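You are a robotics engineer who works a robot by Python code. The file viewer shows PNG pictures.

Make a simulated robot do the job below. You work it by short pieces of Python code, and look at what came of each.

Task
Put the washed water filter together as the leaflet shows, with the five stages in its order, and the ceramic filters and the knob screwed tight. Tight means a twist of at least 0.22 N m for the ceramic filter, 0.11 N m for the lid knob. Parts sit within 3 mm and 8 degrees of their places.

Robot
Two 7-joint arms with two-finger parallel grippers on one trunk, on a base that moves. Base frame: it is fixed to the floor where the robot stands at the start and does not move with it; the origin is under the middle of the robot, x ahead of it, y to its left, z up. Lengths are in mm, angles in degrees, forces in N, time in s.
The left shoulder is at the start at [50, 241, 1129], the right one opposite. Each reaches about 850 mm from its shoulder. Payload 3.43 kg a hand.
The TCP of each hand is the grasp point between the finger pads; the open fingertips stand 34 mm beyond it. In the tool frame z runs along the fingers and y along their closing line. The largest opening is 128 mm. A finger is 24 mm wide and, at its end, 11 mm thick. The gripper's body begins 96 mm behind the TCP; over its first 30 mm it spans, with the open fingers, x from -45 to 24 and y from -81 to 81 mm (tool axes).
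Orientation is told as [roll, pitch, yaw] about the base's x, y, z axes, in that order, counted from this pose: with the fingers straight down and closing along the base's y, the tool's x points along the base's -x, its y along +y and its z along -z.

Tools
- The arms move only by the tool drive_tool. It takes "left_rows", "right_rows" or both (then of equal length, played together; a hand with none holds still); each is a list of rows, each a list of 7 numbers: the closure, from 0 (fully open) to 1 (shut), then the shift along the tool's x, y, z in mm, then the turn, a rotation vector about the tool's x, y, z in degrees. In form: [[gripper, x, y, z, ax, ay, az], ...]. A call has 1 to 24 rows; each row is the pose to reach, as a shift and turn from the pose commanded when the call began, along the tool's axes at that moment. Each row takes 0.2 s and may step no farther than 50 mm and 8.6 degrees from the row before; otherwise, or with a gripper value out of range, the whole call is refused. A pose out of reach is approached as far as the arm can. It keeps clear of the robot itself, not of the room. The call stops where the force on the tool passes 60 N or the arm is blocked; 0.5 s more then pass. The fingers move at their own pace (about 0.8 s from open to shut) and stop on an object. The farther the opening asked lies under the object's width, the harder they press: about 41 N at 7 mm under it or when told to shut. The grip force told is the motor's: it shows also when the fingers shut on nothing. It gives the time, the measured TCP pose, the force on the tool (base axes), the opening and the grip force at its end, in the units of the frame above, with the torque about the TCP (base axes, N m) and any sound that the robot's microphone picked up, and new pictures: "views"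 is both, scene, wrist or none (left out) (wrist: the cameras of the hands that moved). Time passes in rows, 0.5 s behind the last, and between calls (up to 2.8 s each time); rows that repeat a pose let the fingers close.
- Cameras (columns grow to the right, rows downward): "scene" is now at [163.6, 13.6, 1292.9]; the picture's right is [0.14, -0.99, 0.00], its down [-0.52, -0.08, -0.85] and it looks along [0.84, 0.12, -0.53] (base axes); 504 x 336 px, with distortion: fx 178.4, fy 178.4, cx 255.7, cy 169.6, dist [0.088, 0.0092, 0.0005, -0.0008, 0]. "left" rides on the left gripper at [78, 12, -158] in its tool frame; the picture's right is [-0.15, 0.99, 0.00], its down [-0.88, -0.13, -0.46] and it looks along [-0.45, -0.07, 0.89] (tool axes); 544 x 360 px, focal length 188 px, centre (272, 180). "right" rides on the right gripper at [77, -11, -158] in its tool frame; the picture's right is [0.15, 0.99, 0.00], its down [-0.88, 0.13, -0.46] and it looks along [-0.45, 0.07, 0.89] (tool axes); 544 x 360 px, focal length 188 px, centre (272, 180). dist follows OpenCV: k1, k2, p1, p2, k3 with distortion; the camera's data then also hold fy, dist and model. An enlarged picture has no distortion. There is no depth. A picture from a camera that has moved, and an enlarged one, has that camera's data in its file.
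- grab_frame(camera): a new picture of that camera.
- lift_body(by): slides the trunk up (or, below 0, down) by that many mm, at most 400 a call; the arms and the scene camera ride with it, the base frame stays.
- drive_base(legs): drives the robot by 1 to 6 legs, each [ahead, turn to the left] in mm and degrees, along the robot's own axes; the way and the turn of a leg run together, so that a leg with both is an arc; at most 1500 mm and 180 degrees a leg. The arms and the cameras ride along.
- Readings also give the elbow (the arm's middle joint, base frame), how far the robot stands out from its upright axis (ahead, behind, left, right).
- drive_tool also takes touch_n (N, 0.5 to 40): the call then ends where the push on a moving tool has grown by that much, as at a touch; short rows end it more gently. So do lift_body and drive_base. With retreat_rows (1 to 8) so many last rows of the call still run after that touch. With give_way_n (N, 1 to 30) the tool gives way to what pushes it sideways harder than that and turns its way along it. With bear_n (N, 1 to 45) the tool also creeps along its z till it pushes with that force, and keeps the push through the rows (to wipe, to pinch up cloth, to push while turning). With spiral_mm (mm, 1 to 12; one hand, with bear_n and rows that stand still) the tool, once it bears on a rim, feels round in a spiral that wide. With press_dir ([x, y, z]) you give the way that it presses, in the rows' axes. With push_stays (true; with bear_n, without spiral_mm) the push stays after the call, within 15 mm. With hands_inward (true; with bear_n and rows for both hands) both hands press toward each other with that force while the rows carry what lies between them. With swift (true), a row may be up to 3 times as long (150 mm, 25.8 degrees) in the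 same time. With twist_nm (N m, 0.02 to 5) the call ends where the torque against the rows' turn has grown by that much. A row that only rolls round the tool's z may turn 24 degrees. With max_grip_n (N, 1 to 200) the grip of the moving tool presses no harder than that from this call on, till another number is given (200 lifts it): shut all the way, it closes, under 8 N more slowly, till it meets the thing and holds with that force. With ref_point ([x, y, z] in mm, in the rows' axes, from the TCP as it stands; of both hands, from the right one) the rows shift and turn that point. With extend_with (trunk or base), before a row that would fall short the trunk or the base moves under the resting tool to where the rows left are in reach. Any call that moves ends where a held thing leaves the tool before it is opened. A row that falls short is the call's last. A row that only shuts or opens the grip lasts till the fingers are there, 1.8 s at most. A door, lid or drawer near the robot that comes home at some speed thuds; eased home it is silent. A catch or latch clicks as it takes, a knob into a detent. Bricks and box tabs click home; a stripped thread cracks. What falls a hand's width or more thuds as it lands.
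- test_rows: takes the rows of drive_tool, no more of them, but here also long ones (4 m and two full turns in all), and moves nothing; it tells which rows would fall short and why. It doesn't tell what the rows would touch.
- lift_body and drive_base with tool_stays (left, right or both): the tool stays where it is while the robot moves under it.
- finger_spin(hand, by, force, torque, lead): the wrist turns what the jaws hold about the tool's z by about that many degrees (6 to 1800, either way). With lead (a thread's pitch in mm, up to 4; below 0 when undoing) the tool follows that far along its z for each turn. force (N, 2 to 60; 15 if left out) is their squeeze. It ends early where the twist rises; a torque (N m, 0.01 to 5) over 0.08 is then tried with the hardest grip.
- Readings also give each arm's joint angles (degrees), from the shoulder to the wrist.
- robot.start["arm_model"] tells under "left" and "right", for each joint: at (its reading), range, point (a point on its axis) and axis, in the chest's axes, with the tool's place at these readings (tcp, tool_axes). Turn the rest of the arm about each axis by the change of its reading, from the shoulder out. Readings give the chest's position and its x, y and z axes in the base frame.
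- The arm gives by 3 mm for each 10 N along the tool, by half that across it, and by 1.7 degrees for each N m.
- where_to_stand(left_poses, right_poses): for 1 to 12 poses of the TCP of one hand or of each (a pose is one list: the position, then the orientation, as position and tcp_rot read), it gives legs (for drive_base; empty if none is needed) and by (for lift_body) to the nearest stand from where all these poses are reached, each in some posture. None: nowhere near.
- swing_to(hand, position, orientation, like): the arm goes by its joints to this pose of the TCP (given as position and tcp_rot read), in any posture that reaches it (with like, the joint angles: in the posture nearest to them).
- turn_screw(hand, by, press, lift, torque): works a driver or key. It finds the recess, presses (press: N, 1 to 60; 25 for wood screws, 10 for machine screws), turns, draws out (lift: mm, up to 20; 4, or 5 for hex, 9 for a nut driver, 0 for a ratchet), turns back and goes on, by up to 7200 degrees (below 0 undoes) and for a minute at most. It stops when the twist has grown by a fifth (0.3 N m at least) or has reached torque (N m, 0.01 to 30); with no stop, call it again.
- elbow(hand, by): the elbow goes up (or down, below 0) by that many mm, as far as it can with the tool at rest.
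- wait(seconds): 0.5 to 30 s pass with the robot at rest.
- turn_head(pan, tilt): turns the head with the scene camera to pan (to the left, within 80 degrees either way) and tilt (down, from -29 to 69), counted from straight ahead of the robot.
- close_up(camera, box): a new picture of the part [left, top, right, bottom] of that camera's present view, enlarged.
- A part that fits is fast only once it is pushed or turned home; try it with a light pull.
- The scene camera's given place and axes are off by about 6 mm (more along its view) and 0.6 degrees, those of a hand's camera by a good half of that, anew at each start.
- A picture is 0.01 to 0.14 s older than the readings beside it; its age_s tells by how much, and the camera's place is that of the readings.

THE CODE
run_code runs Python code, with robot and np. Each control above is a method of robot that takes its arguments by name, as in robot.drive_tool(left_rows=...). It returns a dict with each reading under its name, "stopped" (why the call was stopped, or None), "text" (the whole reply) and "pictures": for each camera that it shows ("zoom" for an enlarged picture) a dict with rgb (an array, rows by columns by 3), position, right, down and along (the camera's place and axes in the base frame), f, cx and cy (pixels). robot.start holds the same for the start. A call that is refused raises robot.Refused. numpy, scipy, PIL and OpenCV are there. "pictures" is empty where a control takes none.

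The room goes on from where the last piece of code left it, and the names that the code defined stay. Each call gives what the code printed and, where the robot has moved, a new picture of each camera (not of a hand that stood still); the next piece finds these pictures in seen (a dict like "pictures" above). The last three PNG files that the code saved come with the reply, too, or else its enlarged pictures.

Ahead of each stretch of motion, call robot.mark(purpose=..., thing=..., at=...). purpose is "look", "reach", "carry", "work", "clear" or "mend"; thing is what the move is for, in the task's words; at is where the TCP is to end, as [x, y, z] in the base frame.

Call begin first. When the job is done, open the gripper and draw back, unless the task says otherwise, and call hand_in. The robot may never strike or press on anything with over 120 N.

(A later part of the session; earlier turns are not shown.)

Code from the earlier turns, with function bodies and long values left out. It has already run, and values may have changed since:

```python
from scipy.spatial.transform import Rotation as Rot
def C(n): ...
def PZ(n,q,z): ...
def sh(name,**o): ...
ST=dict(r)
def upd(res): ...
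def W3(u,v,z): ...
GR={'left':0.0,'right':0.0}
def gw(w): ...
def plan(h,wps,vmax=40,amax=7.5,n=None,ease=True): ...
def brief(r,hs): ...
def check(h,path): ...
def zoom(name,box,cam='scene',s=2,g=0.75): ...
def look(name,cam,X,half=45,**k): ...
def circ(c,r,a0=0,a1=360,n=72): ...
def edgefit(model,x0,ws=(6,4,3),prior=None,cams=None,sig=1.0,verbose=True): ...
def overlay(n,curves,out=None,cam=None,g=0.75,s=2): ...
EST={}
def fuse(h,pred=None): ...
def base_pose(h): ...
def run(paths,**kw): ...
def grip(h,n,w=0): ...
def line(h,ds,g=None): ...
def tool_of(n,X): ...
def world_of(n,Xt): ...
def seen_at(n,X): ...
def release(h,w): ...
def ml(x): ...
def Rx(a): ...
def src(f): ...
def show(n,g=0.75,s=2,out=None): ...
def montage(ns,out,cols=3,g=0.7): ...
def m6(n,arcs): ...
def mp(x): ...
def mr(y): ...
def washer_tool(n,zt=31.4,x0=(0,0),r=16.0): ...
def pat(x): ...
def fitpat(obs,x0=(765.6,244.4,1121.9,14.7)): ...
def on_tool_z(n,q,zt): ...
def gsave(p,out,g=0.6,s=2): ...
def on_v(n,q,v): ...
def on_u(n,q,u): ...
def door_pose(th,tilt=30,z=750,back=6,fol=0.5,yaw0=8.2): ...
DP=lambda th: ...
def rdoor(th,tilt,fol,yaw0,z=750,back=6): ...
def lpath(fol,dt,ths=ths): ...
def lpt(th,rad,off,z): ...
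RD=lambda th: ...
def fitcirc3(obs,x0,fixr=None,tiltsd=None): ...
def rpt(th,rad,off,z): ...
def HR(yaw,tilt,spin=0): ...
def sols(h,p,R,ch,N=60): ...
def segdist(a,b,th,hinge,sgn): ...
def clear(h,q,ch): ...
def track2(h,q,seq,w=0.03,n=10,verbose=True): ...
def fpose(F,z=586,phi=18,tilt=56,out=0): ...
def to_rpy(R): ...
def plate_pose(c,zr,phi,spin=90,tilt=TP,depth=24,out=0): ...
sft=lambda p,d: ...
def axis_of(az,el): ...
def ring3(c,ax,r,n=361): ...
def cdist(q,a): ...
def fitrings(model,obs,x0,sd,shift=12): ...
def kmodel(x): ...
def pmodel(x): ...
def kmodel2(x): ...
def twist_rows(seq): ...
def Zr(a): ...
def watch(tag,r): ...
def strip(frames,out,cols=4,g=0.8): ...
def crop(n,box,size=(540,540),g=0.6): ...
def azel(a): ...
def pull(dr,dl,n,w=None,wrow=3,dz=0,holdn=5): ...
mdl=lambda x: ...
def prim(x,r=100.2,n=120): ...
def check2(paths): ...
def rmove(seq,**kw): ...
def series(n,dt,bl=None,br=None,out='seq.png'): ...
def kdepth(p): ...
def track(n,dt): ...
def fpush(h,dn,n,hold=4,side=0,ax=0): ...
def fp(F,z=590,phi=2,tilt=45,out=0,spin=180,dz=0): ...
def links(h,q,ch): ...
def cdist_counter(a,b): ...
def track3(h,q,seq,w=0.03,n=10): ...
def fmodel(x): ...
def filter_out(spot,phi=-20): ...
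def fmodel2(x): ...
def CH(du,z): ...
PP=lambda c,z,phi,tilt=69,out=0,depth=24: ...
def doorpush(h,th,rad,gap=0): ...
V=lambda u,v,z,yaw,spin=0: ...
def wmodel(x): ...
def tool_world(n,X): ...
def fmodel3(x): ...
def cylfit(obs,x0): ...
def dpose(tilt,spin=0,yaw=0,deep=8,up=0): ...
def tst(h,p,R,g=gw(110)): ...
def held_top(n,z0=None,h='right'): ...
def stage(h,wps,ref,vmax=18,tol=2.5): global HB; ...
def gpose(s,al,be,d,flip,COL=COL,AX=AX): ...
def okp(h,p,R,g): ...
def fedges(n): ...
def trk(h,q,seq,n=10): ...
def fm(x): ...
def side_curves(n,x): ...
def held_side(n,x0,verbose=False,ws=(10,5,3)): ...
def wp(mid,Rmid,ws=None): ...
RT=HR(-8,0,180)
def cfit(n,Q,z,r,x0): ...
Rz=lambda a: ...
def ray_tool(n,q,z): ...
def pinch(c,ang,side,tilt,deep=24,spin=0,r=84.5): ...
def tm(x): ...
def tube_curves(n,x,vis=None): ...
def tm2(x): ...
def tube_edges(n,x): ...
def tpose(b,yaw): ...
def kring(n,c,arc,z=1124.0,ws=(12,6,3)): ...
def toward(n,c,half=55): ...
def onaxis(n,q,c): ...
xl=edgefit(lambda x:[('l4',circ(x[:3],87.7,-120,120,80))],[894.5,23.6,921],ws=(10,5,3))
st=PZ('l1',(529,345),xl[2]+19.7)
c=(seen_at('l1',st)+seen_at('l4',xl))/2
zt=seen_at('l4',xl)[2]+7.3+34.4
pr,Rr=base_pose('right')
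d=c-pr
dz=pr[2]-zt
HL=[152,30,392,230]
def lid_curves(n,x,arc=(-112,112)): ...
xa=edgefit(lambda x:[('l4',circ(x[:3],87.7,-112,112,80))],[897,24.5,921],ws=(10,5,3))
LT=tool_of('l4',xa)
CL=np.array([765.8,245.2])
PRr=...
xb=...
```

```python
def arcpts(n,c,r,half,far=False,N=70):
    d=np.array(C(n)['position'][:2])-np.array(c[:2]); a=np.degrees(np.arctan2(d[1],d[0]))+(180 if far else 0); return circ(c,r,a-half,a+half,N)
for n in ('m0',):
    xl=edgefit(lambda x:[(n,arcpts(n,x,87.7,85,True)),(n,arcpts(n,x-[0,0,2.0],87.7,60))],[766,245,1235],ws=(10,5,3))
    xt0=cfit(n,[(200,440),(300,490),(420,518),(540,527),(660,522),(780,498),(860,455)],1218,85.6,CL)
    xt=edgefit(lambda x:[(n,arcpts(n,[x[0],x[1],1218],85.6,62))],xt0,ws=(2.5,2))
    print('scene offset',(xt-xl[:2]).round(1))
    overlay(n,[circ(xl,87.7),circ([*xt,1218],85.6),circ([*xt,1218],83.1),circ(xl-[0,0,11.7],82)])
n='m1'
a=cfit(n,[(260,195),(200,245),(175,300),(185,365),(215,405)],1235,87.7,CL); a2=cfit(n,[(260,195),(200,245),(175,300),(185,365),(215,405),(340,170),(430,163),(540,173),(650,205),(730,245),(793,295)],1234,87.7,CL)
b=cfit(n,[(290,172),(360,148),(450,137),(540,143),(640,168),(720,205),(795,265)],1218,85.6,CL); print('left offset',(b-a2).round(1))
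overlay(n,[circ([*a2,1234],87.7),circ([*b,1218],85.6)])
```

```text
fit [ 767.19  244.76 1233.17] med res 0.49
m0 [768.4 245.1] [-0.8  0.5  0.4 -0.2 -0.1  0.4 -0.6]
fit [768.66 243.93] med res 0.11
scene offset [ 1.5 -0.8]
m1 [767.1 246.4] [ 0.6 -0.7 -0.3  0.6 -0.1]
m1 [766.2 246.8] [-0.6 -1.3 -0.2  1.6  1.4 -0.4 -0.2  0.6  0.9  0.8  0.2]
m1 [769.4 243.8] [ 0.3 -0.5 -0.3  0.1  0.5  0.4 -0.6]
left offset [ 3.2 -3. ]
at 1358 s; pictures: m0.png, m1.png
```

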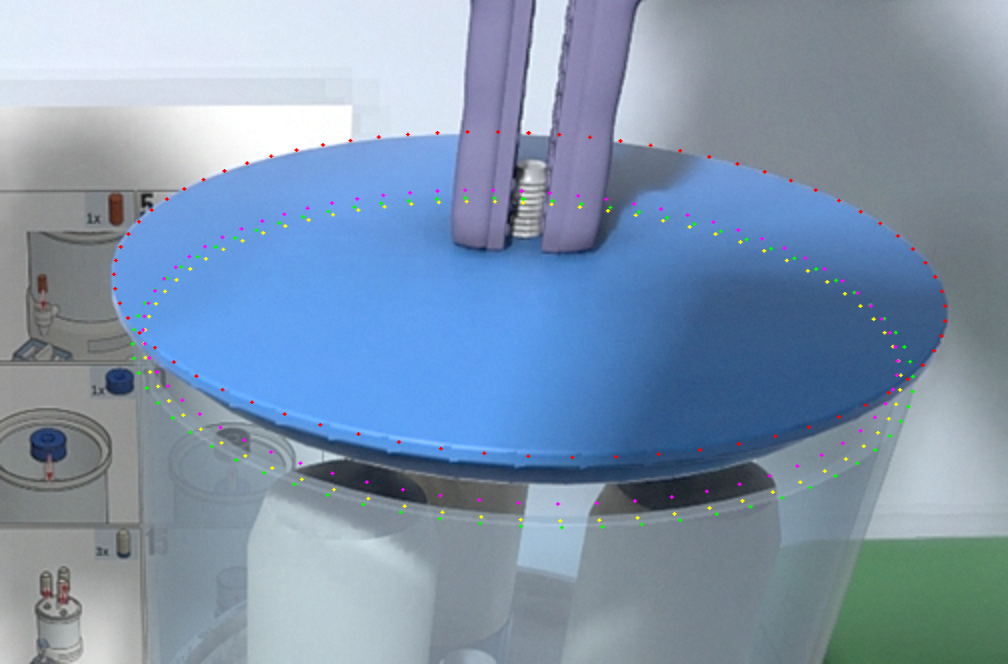

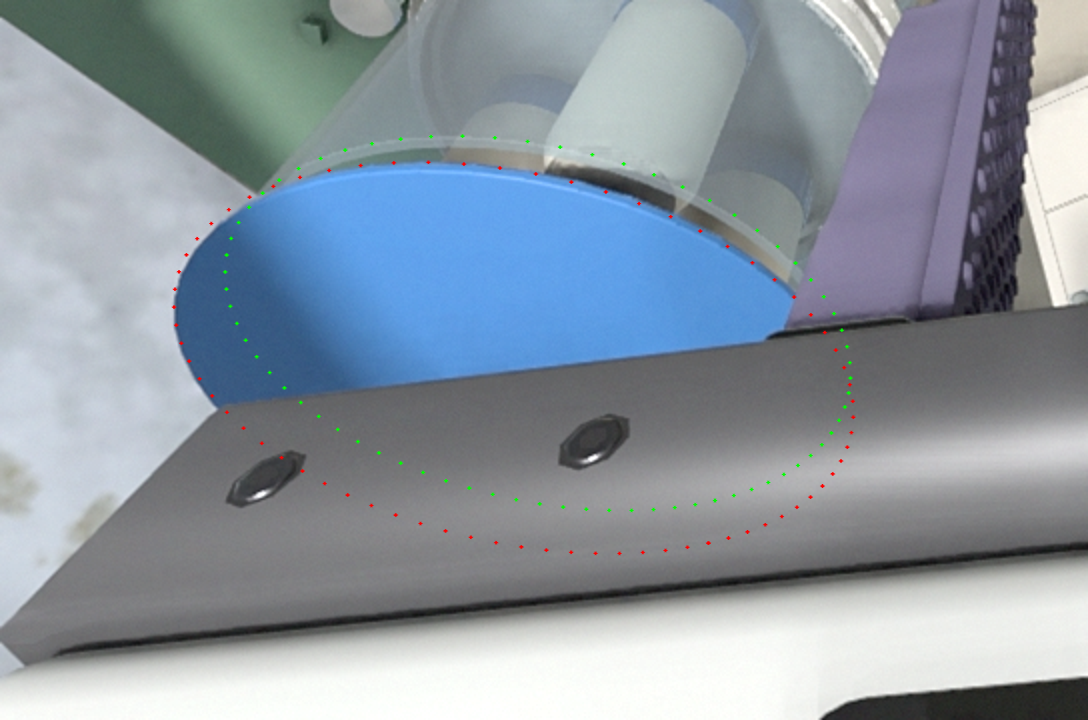

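```python
r=run({'right':line('right',[(0.9,-0.7,-z) for z in (2,4,6,8,10,12,14,16,18,20)])},touch_n=4)
zoom('l5',HL,'right',g=0.8); xb=edgefit(lambda x:lid_curves('l5',x),[*world_of('l5',LT),0,0],ws=(10,5,3)); print(tool_of('l5',xb[:3]).round(1))
look('m0','scene',np.array([*CL,1222]),half=62,g=0.9); look('m1','left',np.array([*CL,1222]),half=100,g=0.9)
```

```text
right off by [-0.1  0.2  9.7]
right pos [766.9, 245.5, 1263.8] uv [ 794.1  133.6 1263.8] rot [0.0, -0.1, -179.6] F [-2.2, 1.2, 0.4] T [0.01, 0.01, -0.02] w 6.4 gf 33.2 q [ 130.    7. -107.   54.  -51.  105.   55.]
t 1360.2 stopped: stopped in row 7 (right hand): the force on the tool changed by as much as was asked; the commanded pose now lies on the row's line, as far along as the tool got ["right joints allow a turn about the tool's z of: [130.0, -230.0]", 'stops so far: 2, the hardest at 61 N', "stopped in row 7 (right hand): the force on the tool changed by as much as was asked; the commanded pose now lies on the row's line, as far along as the tool got"]
right est [ 766.7  246.2 1263.6] uv [ 794.   134.3 1263.6] read-est [ 0.2 -0.7  0.2] cam-est [-0.1  0.6 -0.2]
fit [ 766.47  247.25 1224.26   -0.17    0.73] med res 0.02
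[-0.  -0.4 39.2]
at 1360 s; pictures: scene, right, l5.png, m0.png, m1.png
```

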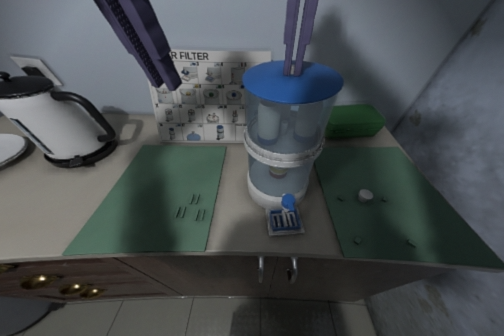

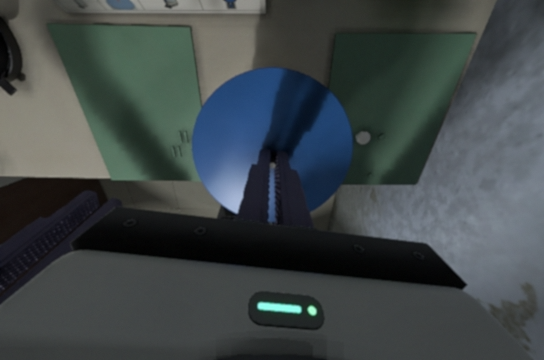

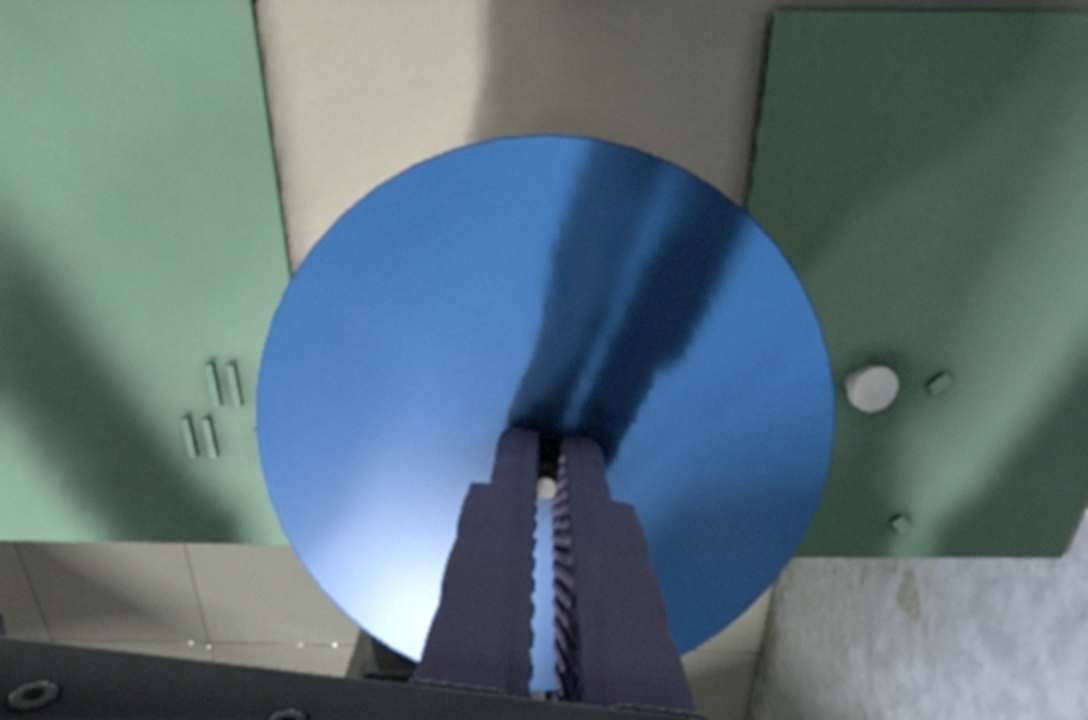

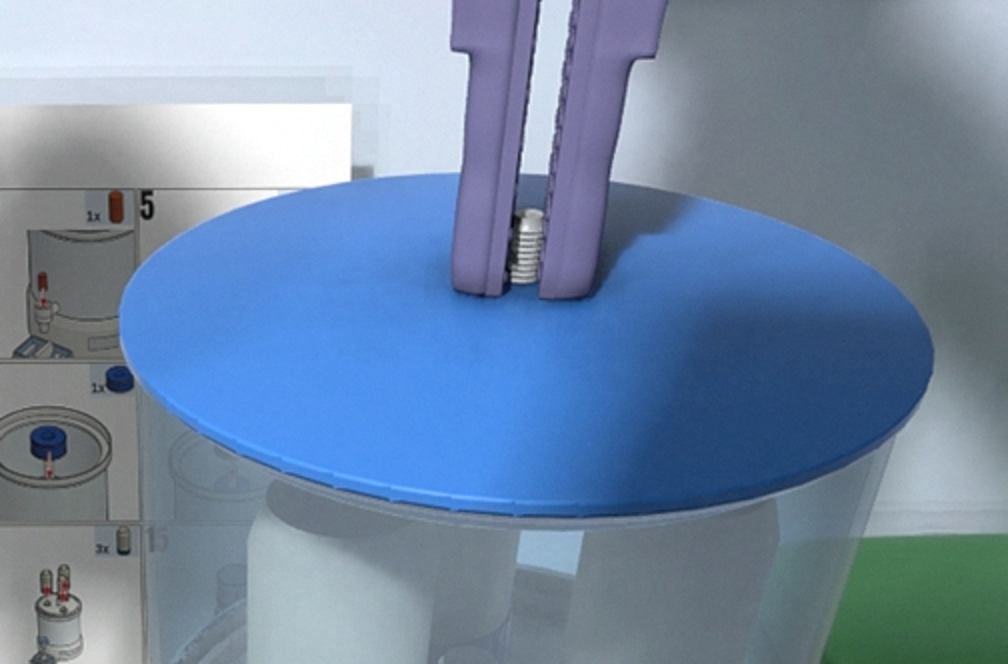

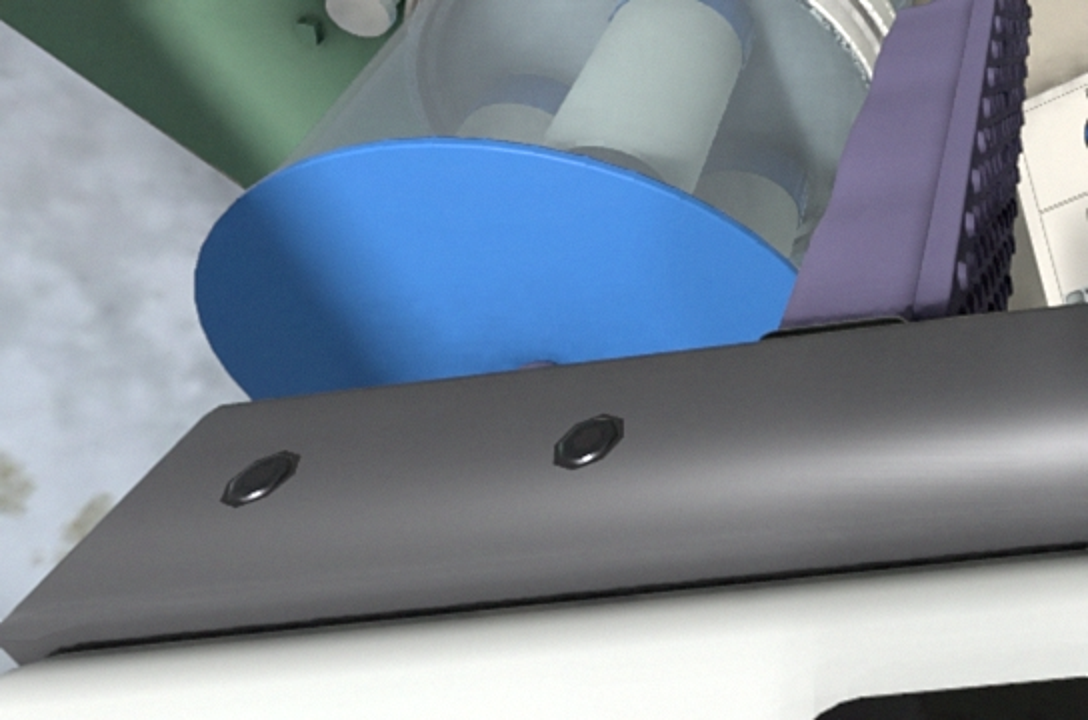

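```python
robot.mark(purpose='work',thing='lid',at=[766,246.6,1259])
r=run({'right':line('right',[(-0.7,0.4,-z) for z in (1,2,3,4,5,6,7,8,9,10)])},touch_n=14)
zoom('l5',HL,'right',g=0.8); xb=edgefit(lambda x:lid_curves('l5',x),[*world_of('l5',LT),0,0],ws=(10,5,3)); print(tool_of('l5',xb[:3]).round(1))
look('m0','scene',np.array([*CL,1222]),half=62,g=0.9); look('m1','left',np.array([*CL,1222]),half=100,g=0.9)
```

```text
right off by [ 0.5 -1.  10. ]
right pos [766.5, 245.6, 1263.6] uv [ 793.7  133.8 1263.6] rot [0.0, 0.0, -179.7] F [0.3, 0.1, 0.7] T [0.05, 0.0, 0.01] w 6.4 gf 32.9 q [ 130.    8. -107.   55.  -51.  104.   55.]
t 1362.2 stopped: stopped in row 8 (right hand): the force on the tool changed by as much as was asked; the commanded pose now lies on the row's line, as far along as the tool got ["right joints allow a turn about the tool's z of: [130.0, -230.0]", 'stops so far: 2, the hardest at 61 N', "stopped in row 8 (right hand): the force on the tool changed by as much as was asked; the commanded pose now lies on the row's line, as far along as the tool got"]
right est [ 766.3  246.7 1263.8] uv [ 793.6  134.8 1263.8] read-est [ 0.2 -1.1 -0.2] cam-est [-0.2  0.8  0.2]
fit [ 766.12  247.97 1224.81   -0.12    0.39] med res 0.04
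[-0.  -0.4 39.2]
at 1362 s; pictures: scene, l5.png, m0.png, m1.png
```

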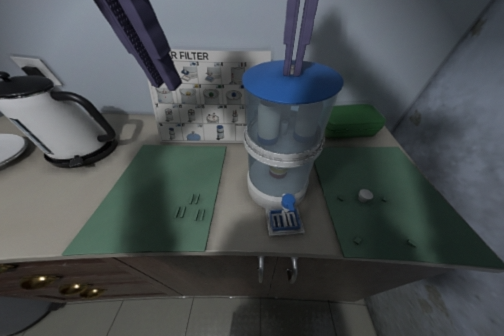

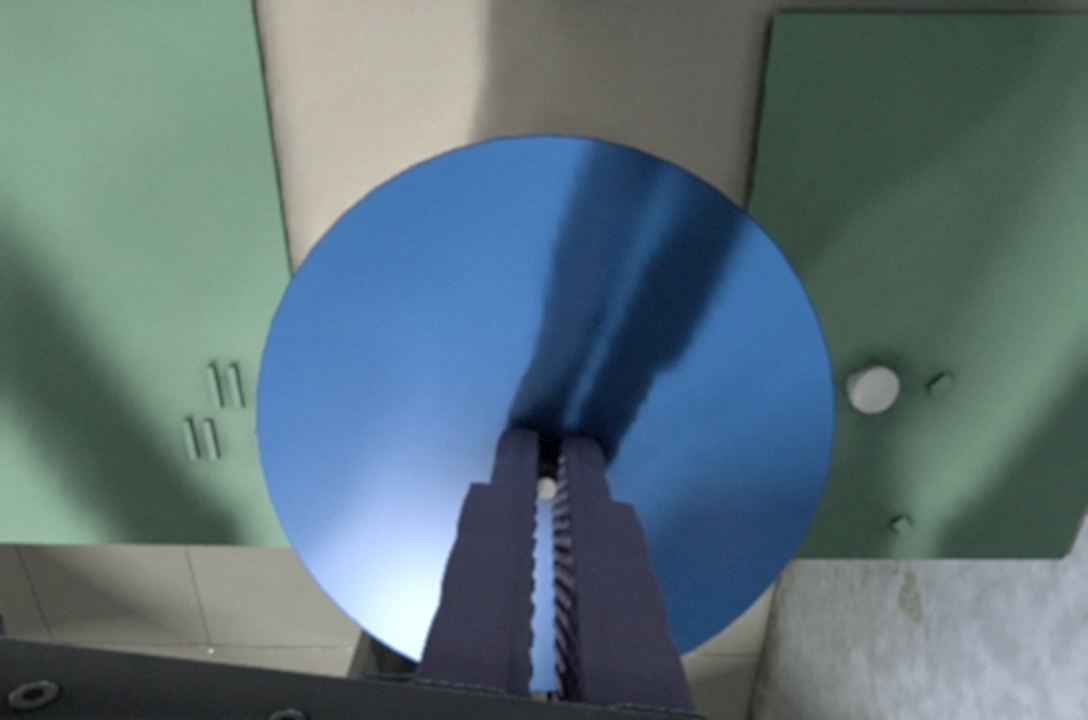

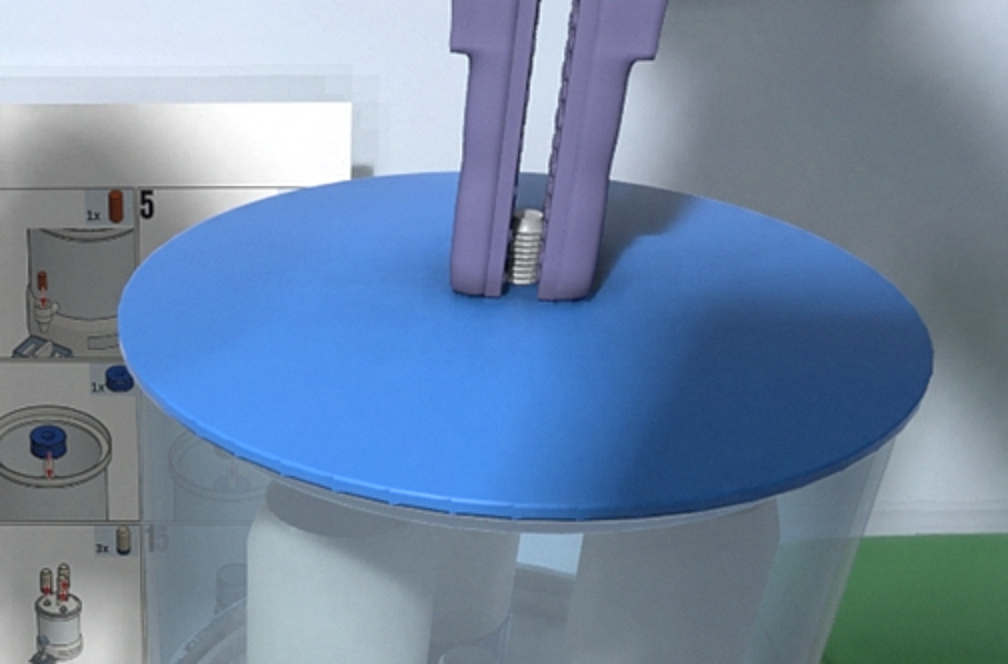

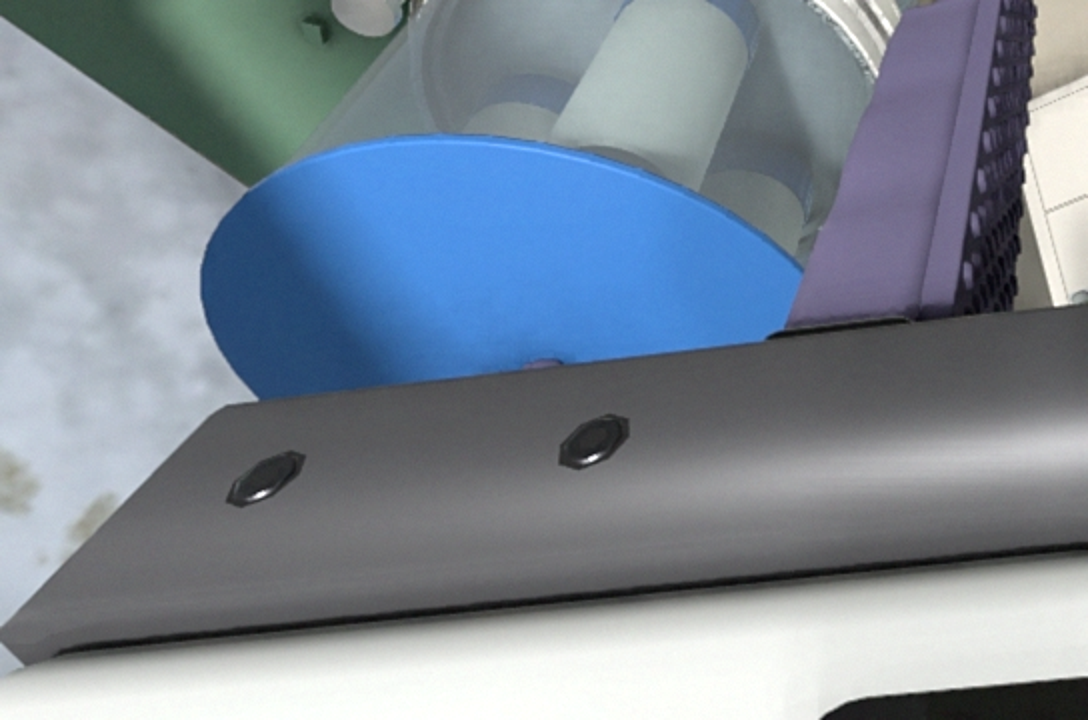

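```python
look('m3','scene',np.array([*(CL+[-84,-5]),1220]),half=20,g=0.8); look('m4','scene',np.array([*(CL+[-12,84]),1220]),half=16,g=0.8); look('m5','scene',np.array([*(CL+[-30,-80]),1220]),half=16,g=0.8)
```

```text
at 1362 s; pictures: m3.png, m4.png, m5.png
```

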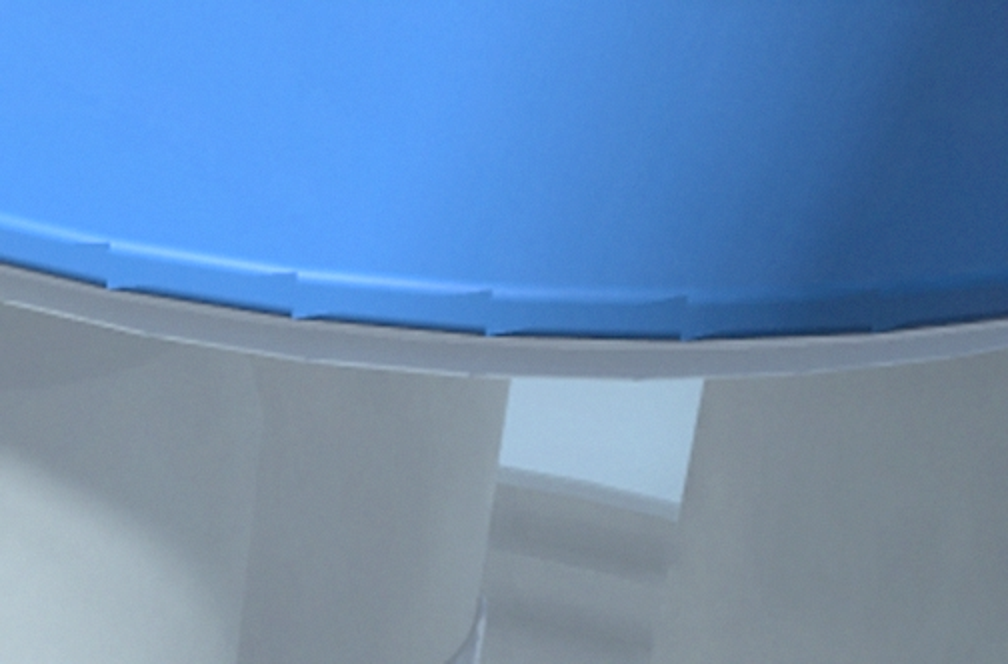

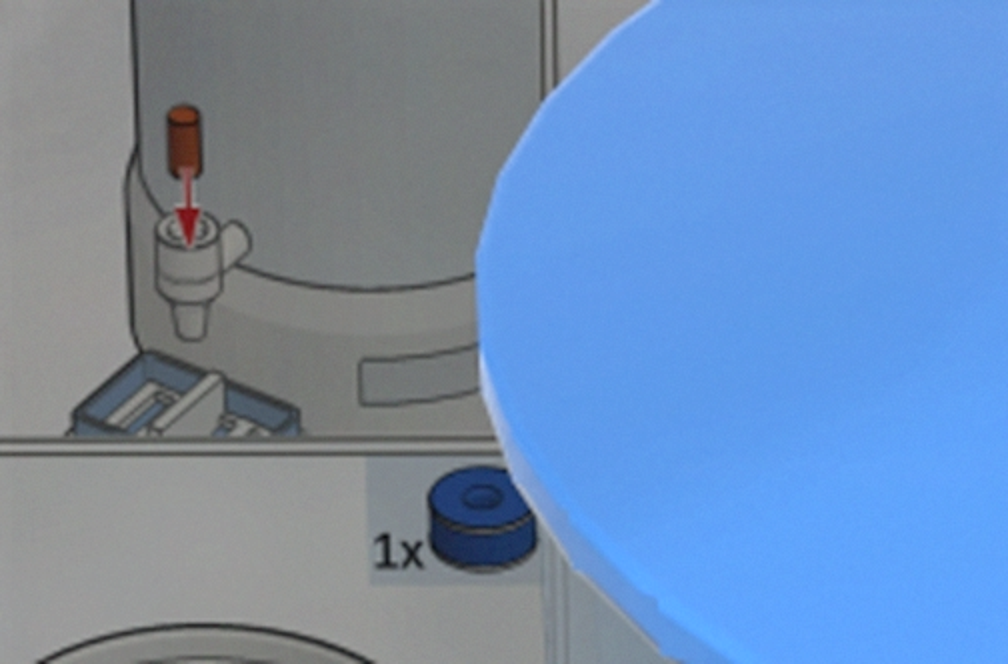

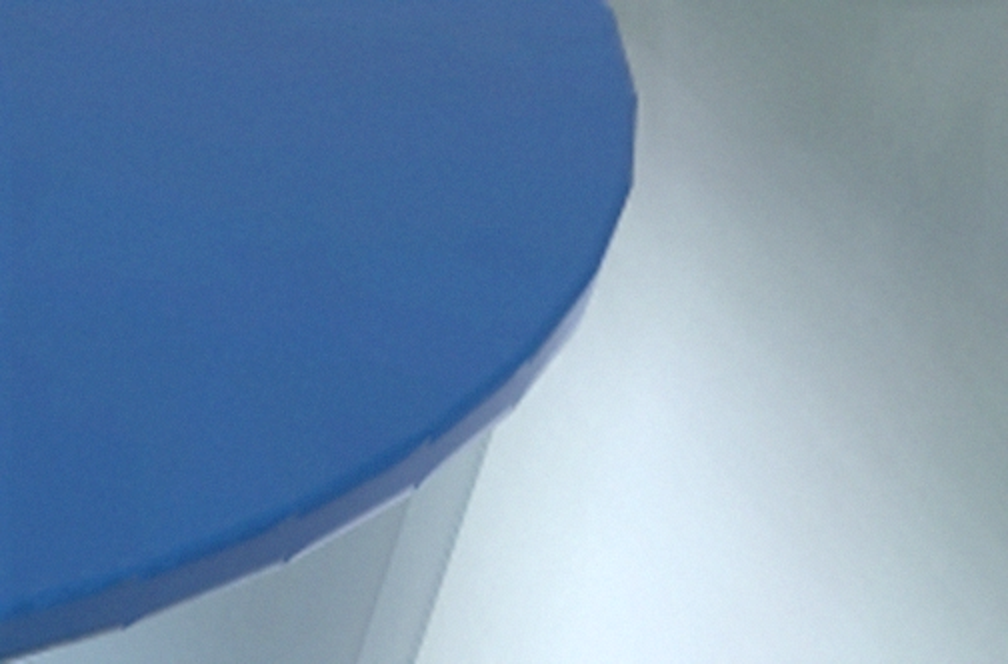

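```python
robot.mark(purpose='work',thing='lid',at=[766.3,246.7,1260.5])
g=GR['right']
r=upd(robot.drive_tool(right_rows=[[g,0,0,0,0,0,0]]*6,bear_n=28)); brief(r,['right']); EST.pop('right'); fuse('right')
zoom('l5',HL,'right',g=0.8); xb=edgefit(lambda x:lid_curves('l5',x),[*world_of('l5',LT),0,0],ws=(10,5,3)); print(tool_of('l5',xb[:3]).round(1))
look('m0','scene',np.array([*CL,1222]),half=62,g=0.9); look('m3','scene',np.array([*(CL+[-84,-5]),1220]),half=20,g=0.8)
```

```text
right pos [766.5, 245.9, 1262.2] uv [ 793.7  134.1 1262.2] rot [-0.2, 0.5, 180.0] F [0.8, 0.0, 27.0] T [0.0, 0.02, -0.03] w 6.4 gf 33.6 q [ 130.    8. -107.   56.  -52.  104.   56.]
t 1363.7 stopped: None ["right joints allow a turn about the tool's z of: [130.0, -230.0]", 'heard: snap', 'stops so far: 2, the hardest at 61 N']
right est [ 765.7  246.1 1262.5] uv [ 793.   134.4 1262.5] read-est [ 0.8 -0.2 -0.3] cam-est [-0.6  0.2  0.2]
fit [ 765.39  246.82 1223.65   -0.06    0.24] med res 0.05
[-0.1 -0.3 39.1]
at 1364 s; pictures: scene, l5.png, m0.png, m3.png
```

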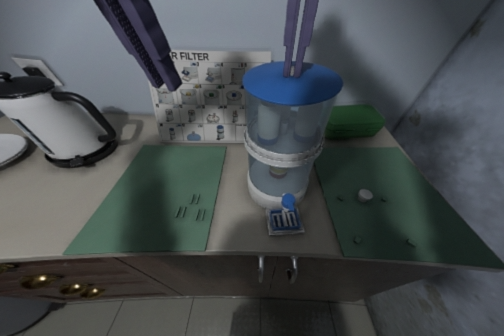

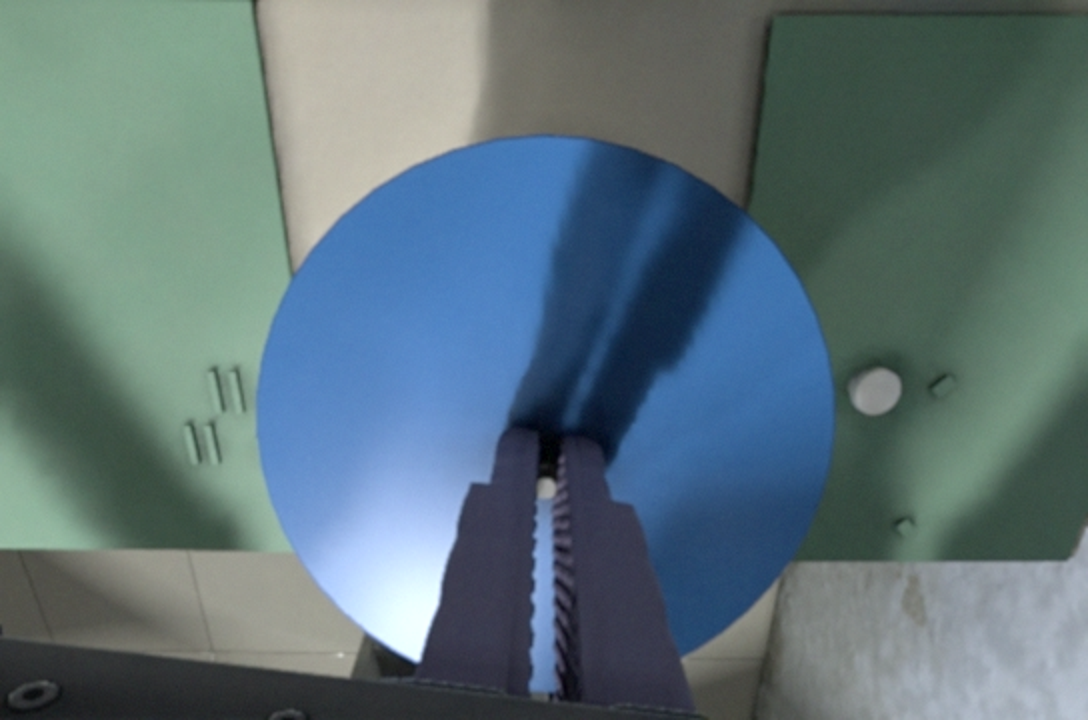

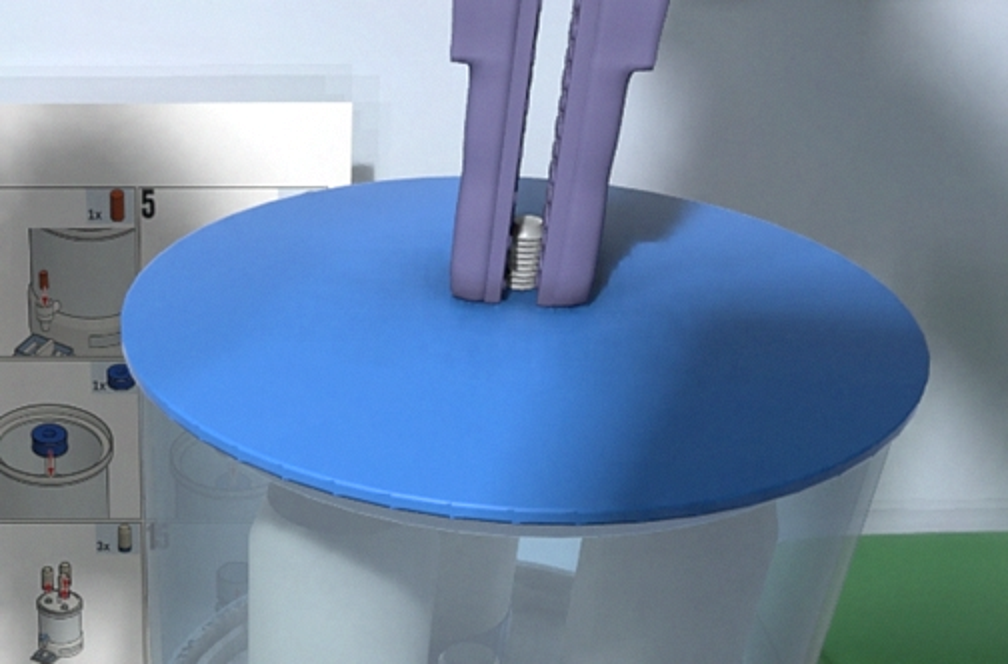

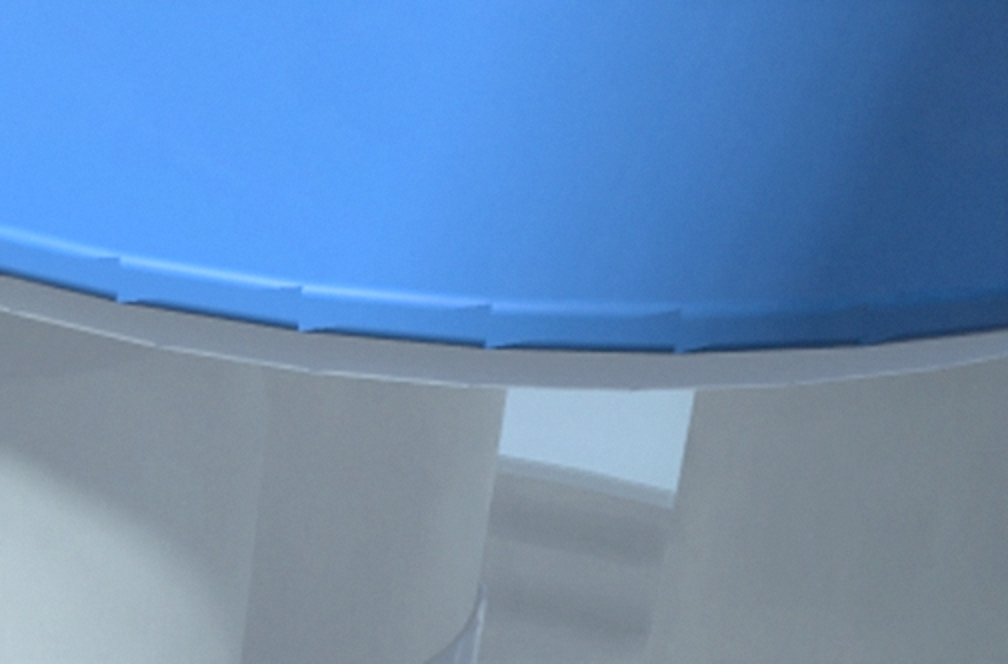

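```python
r=upd(robot.wait(seconds=0.5)); brief(r,['right'])
f0=r['right_contact_force'][2]
up=max(0,f0)*0.3+1.6
robot.mark(purpose='work',thing='lid',at=[766,246.3,1263])
r=upd(robot.drive_tool(right_rows=[[g,0,0,-up*s,0,0,0] for s in (0.5,1,1,1)])); brief(r,['right']); EST.pop('right'); fuse('right')
look('m3','scene',np.array([*(CL+[-84,-5]),1220]),half=20,g=0.8); look('m0','scene',np.array([*CL,1222]),half=62,g=0.9)
```

```text
right pos [766.5, 245.9, 1262.2] uv [ 793.7  134.1 1262.2] rot [-0.2, 0.5, 180.0] F [1.0, 2.1, 25.9] T [0.02, 0.04, -0.03] w 6.4 gf 33.4 q [ 130.    8. -107.   56.  -52.  104.   56.]
t 1364.2 stopped: None ['stops so far: 2, the hardest at 61 N']
right pos [766.7, 246.0, 1262.2] uv [ 793.9  134.1 1262.2] rot [0.2, 0.2, -179.7] F [-2.6, 1.6, 6.4] T [0.1, -0.05, -0.08] w 6.4 gf 34.1 q [ 130.    8. -107.   55.  -52.  104.   56.]
t 1365.0 stopped: None ["right joints allow a turn about the tool's z of: [130.0, -230.0]", 'stops so far: 2, the hardest at 61 N']
right est [ 765.7  246.5 1262.3] uv [ 793.   134.7 1262.3] read-est [ 1.  -0.5 -0.1] cam-est [-0.8  0.4  0. ]
at 1365 s; pictures: scene, m3.png, m0.png
```

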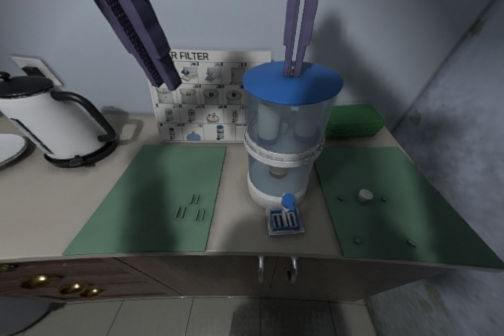

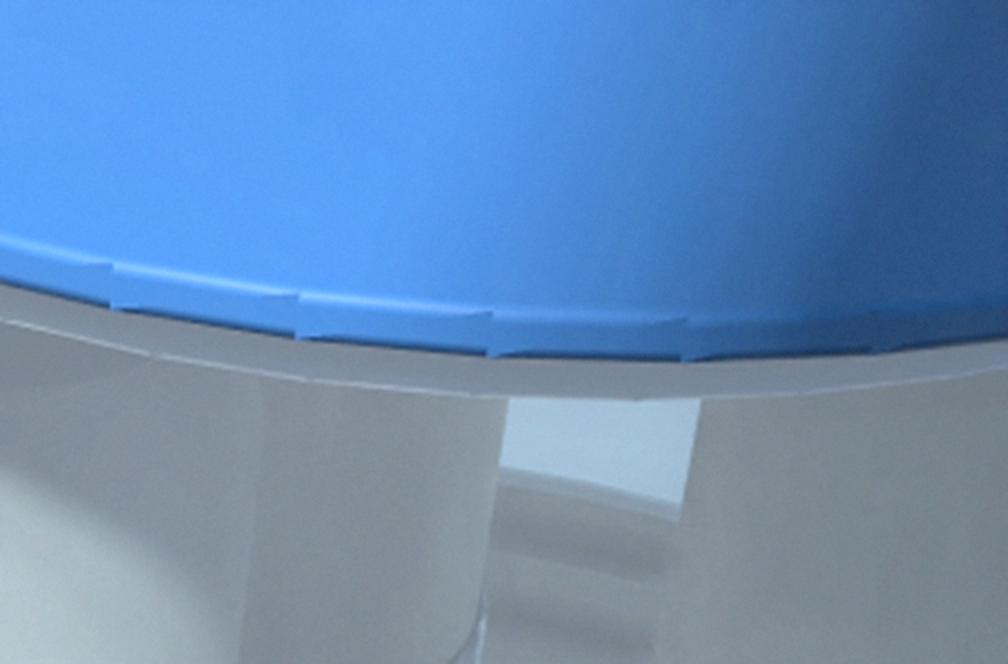

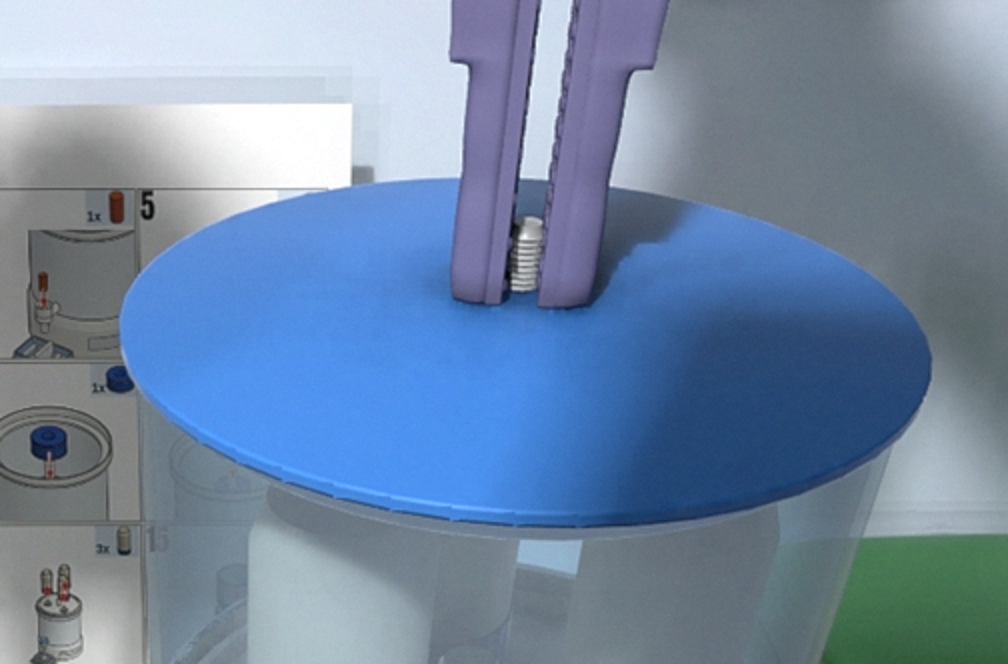

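```python
r=upd(robot.drive_tool(right_rows=[[g,0,0,-5.0*s,0,0,0] for s in (0.5,1,1,1)])); brief(r,['right']); EST.pop('right'); fuse('right')
look('m3','scene',np.array([*(CL+[-84,-5]),1220]),half=20,g=0.8)
look('k1','right',W3(743,-106,930),half=22,g=0.9); look('k2','scene',W3(743,-106,925),half=16,g=0.9)
```

```text
right pos [766.9, 246.1, 1262.2] uv [ 794.2  134.2 1262.2] rot [0.2, -0.1, -179.8] F [-3.0, 2.0, -3.8] T [0.09, -0.1, -0.11] w 6.4 gf 33.1 q [ 130.    7. -107.   55.  -52.  105.   56.]
t 1365.9 stopped: None ["right joints allow a turn about the tool's z of: [130.0, -230.0]", 'stops so far: 2, the hardest at 61 N']
right est [ 766.   246.9 1262.2] uv [ 793.3  135.1 1262.2] read-est [ 0.9 -0.8  0. ] cam-est [-0.7  0.6 -0. ]
at 1366 s; pictures: scene, m3.png, k1.png, k2.png
```

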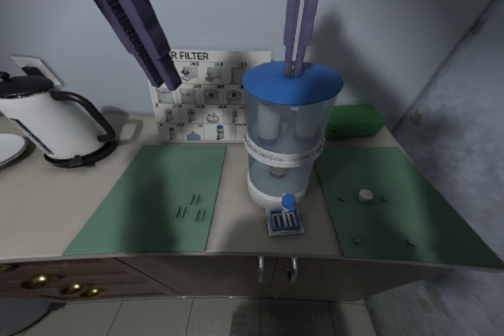

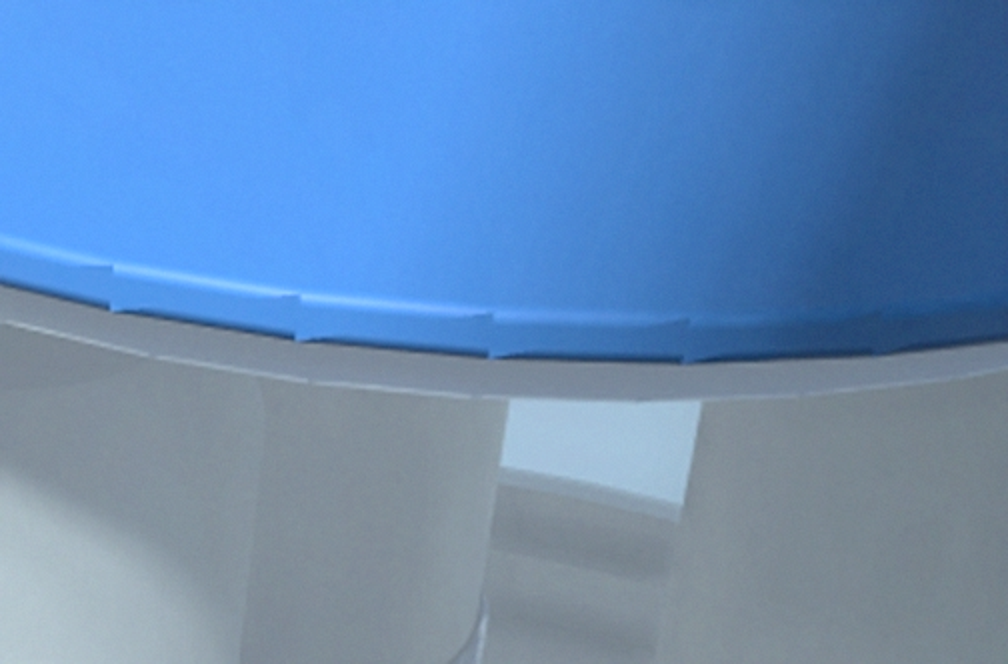

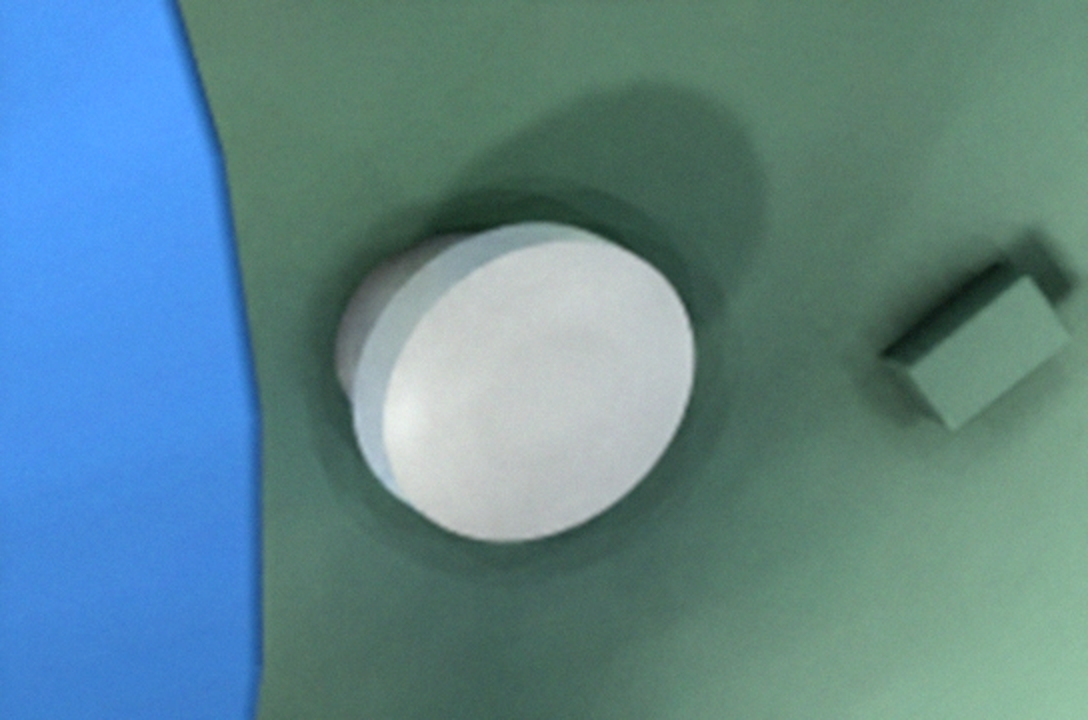

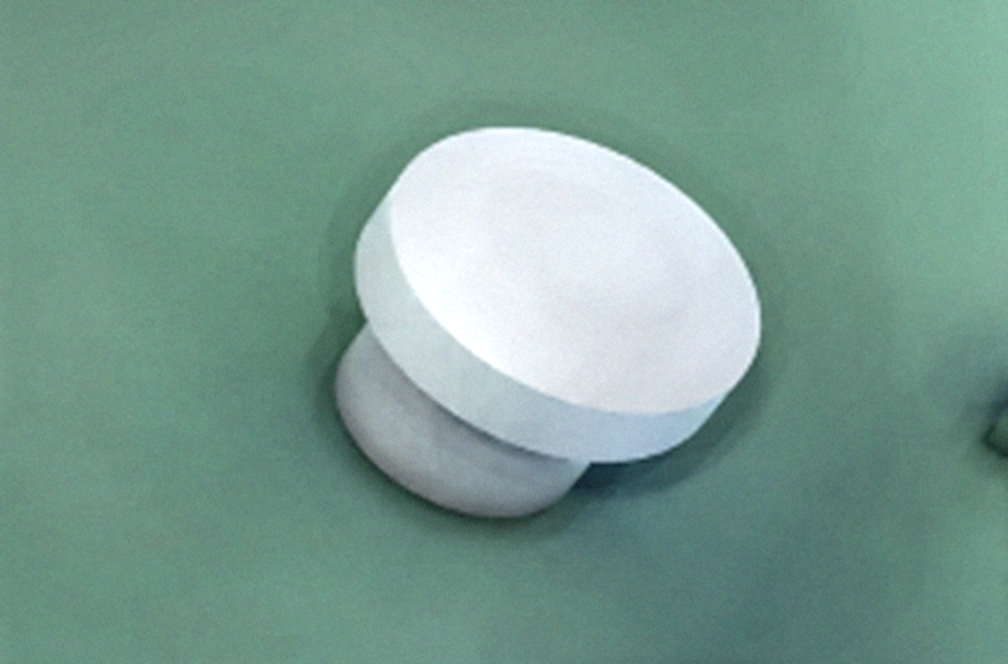

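```python
STUDL=(EST['right'][0]*0.6+np.array(ST['right_position'])*0.4)-[0,0,18.2]; print('lid stud top',STUDL.round(1))
KB=sh('knob top ring',k1=(540,391),k2=(575,270))
robot.mark(purpose='clear',thing='lid',at=[766,246,1287])
release('right',24); EST.pop('right'); r=upd(robot.drive_tool(right_rows=[[gw(30),0,0,-10,0,0,0],[gw(34),0,0,-22,0,0,0]])); GR['right']=gw(34); fuse('right')
look('m0','scene',STUDL,half=16,g=0.9); look('m2','right',STUDL,half=30,g=0.9)
pr,Rr=base_pose('right'); hov=np.array([KB[0],KB[1],990])
PRr=plan('right',[(W3(785,40,1287),RT,None),(W3(765,-55,1240),RT,gw(46)),(W3(748,-100,1100),RT,None),(hov,RT,gw(48))],vmax=36)
if check('right',PRr):
    robot.mark(purpose='reach',thing='lid knob',at=[round(KB[0]),round(KB[1]),953])
    r=run({'right':PRr})
    look('k3','right',KB,half=45,g=0.9)
```

```text
lid stud top [ 766.3  246.6 1244. ]
knob top ring [749.4   1.5 935.6] uv [ 742.  -105.4  935.6] [1.2, 1.2]
right est [ 766.4  246.1 1284.3] uv [ 793.6  134.3 1284.3] read-est [-0.2  0.  -0.4] cam-est [ 0.1 -0.   0.3]
every row is in reach
right pos [750.2, 1.0, 990.3] uv [ 742.7 -106.   990.3] rot [0.1, 0.0, -179.9] F [0.1, 0.6, -0.3] T [-0.02, 0.02, 0.0] w 48.6 gf 0.0 q [ 117.   57. -123.  106.  -79.   77.   52.]
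t 1372.0 stopped: None ["right joints allow a turn about the tool's z of: [120.0, -220.0]", 'stops so far: 2, the hardest at 61 N']
right est [749.8   1.3 990.4] uv [ 742.4 -105.7  990.4] read-est [ 0.4 -0.3 -0.1] cam-est [ 0.3 -0.   0.6]
at 1372 s; pictures: scene, right, m0.png, m2.png, k3.png
```

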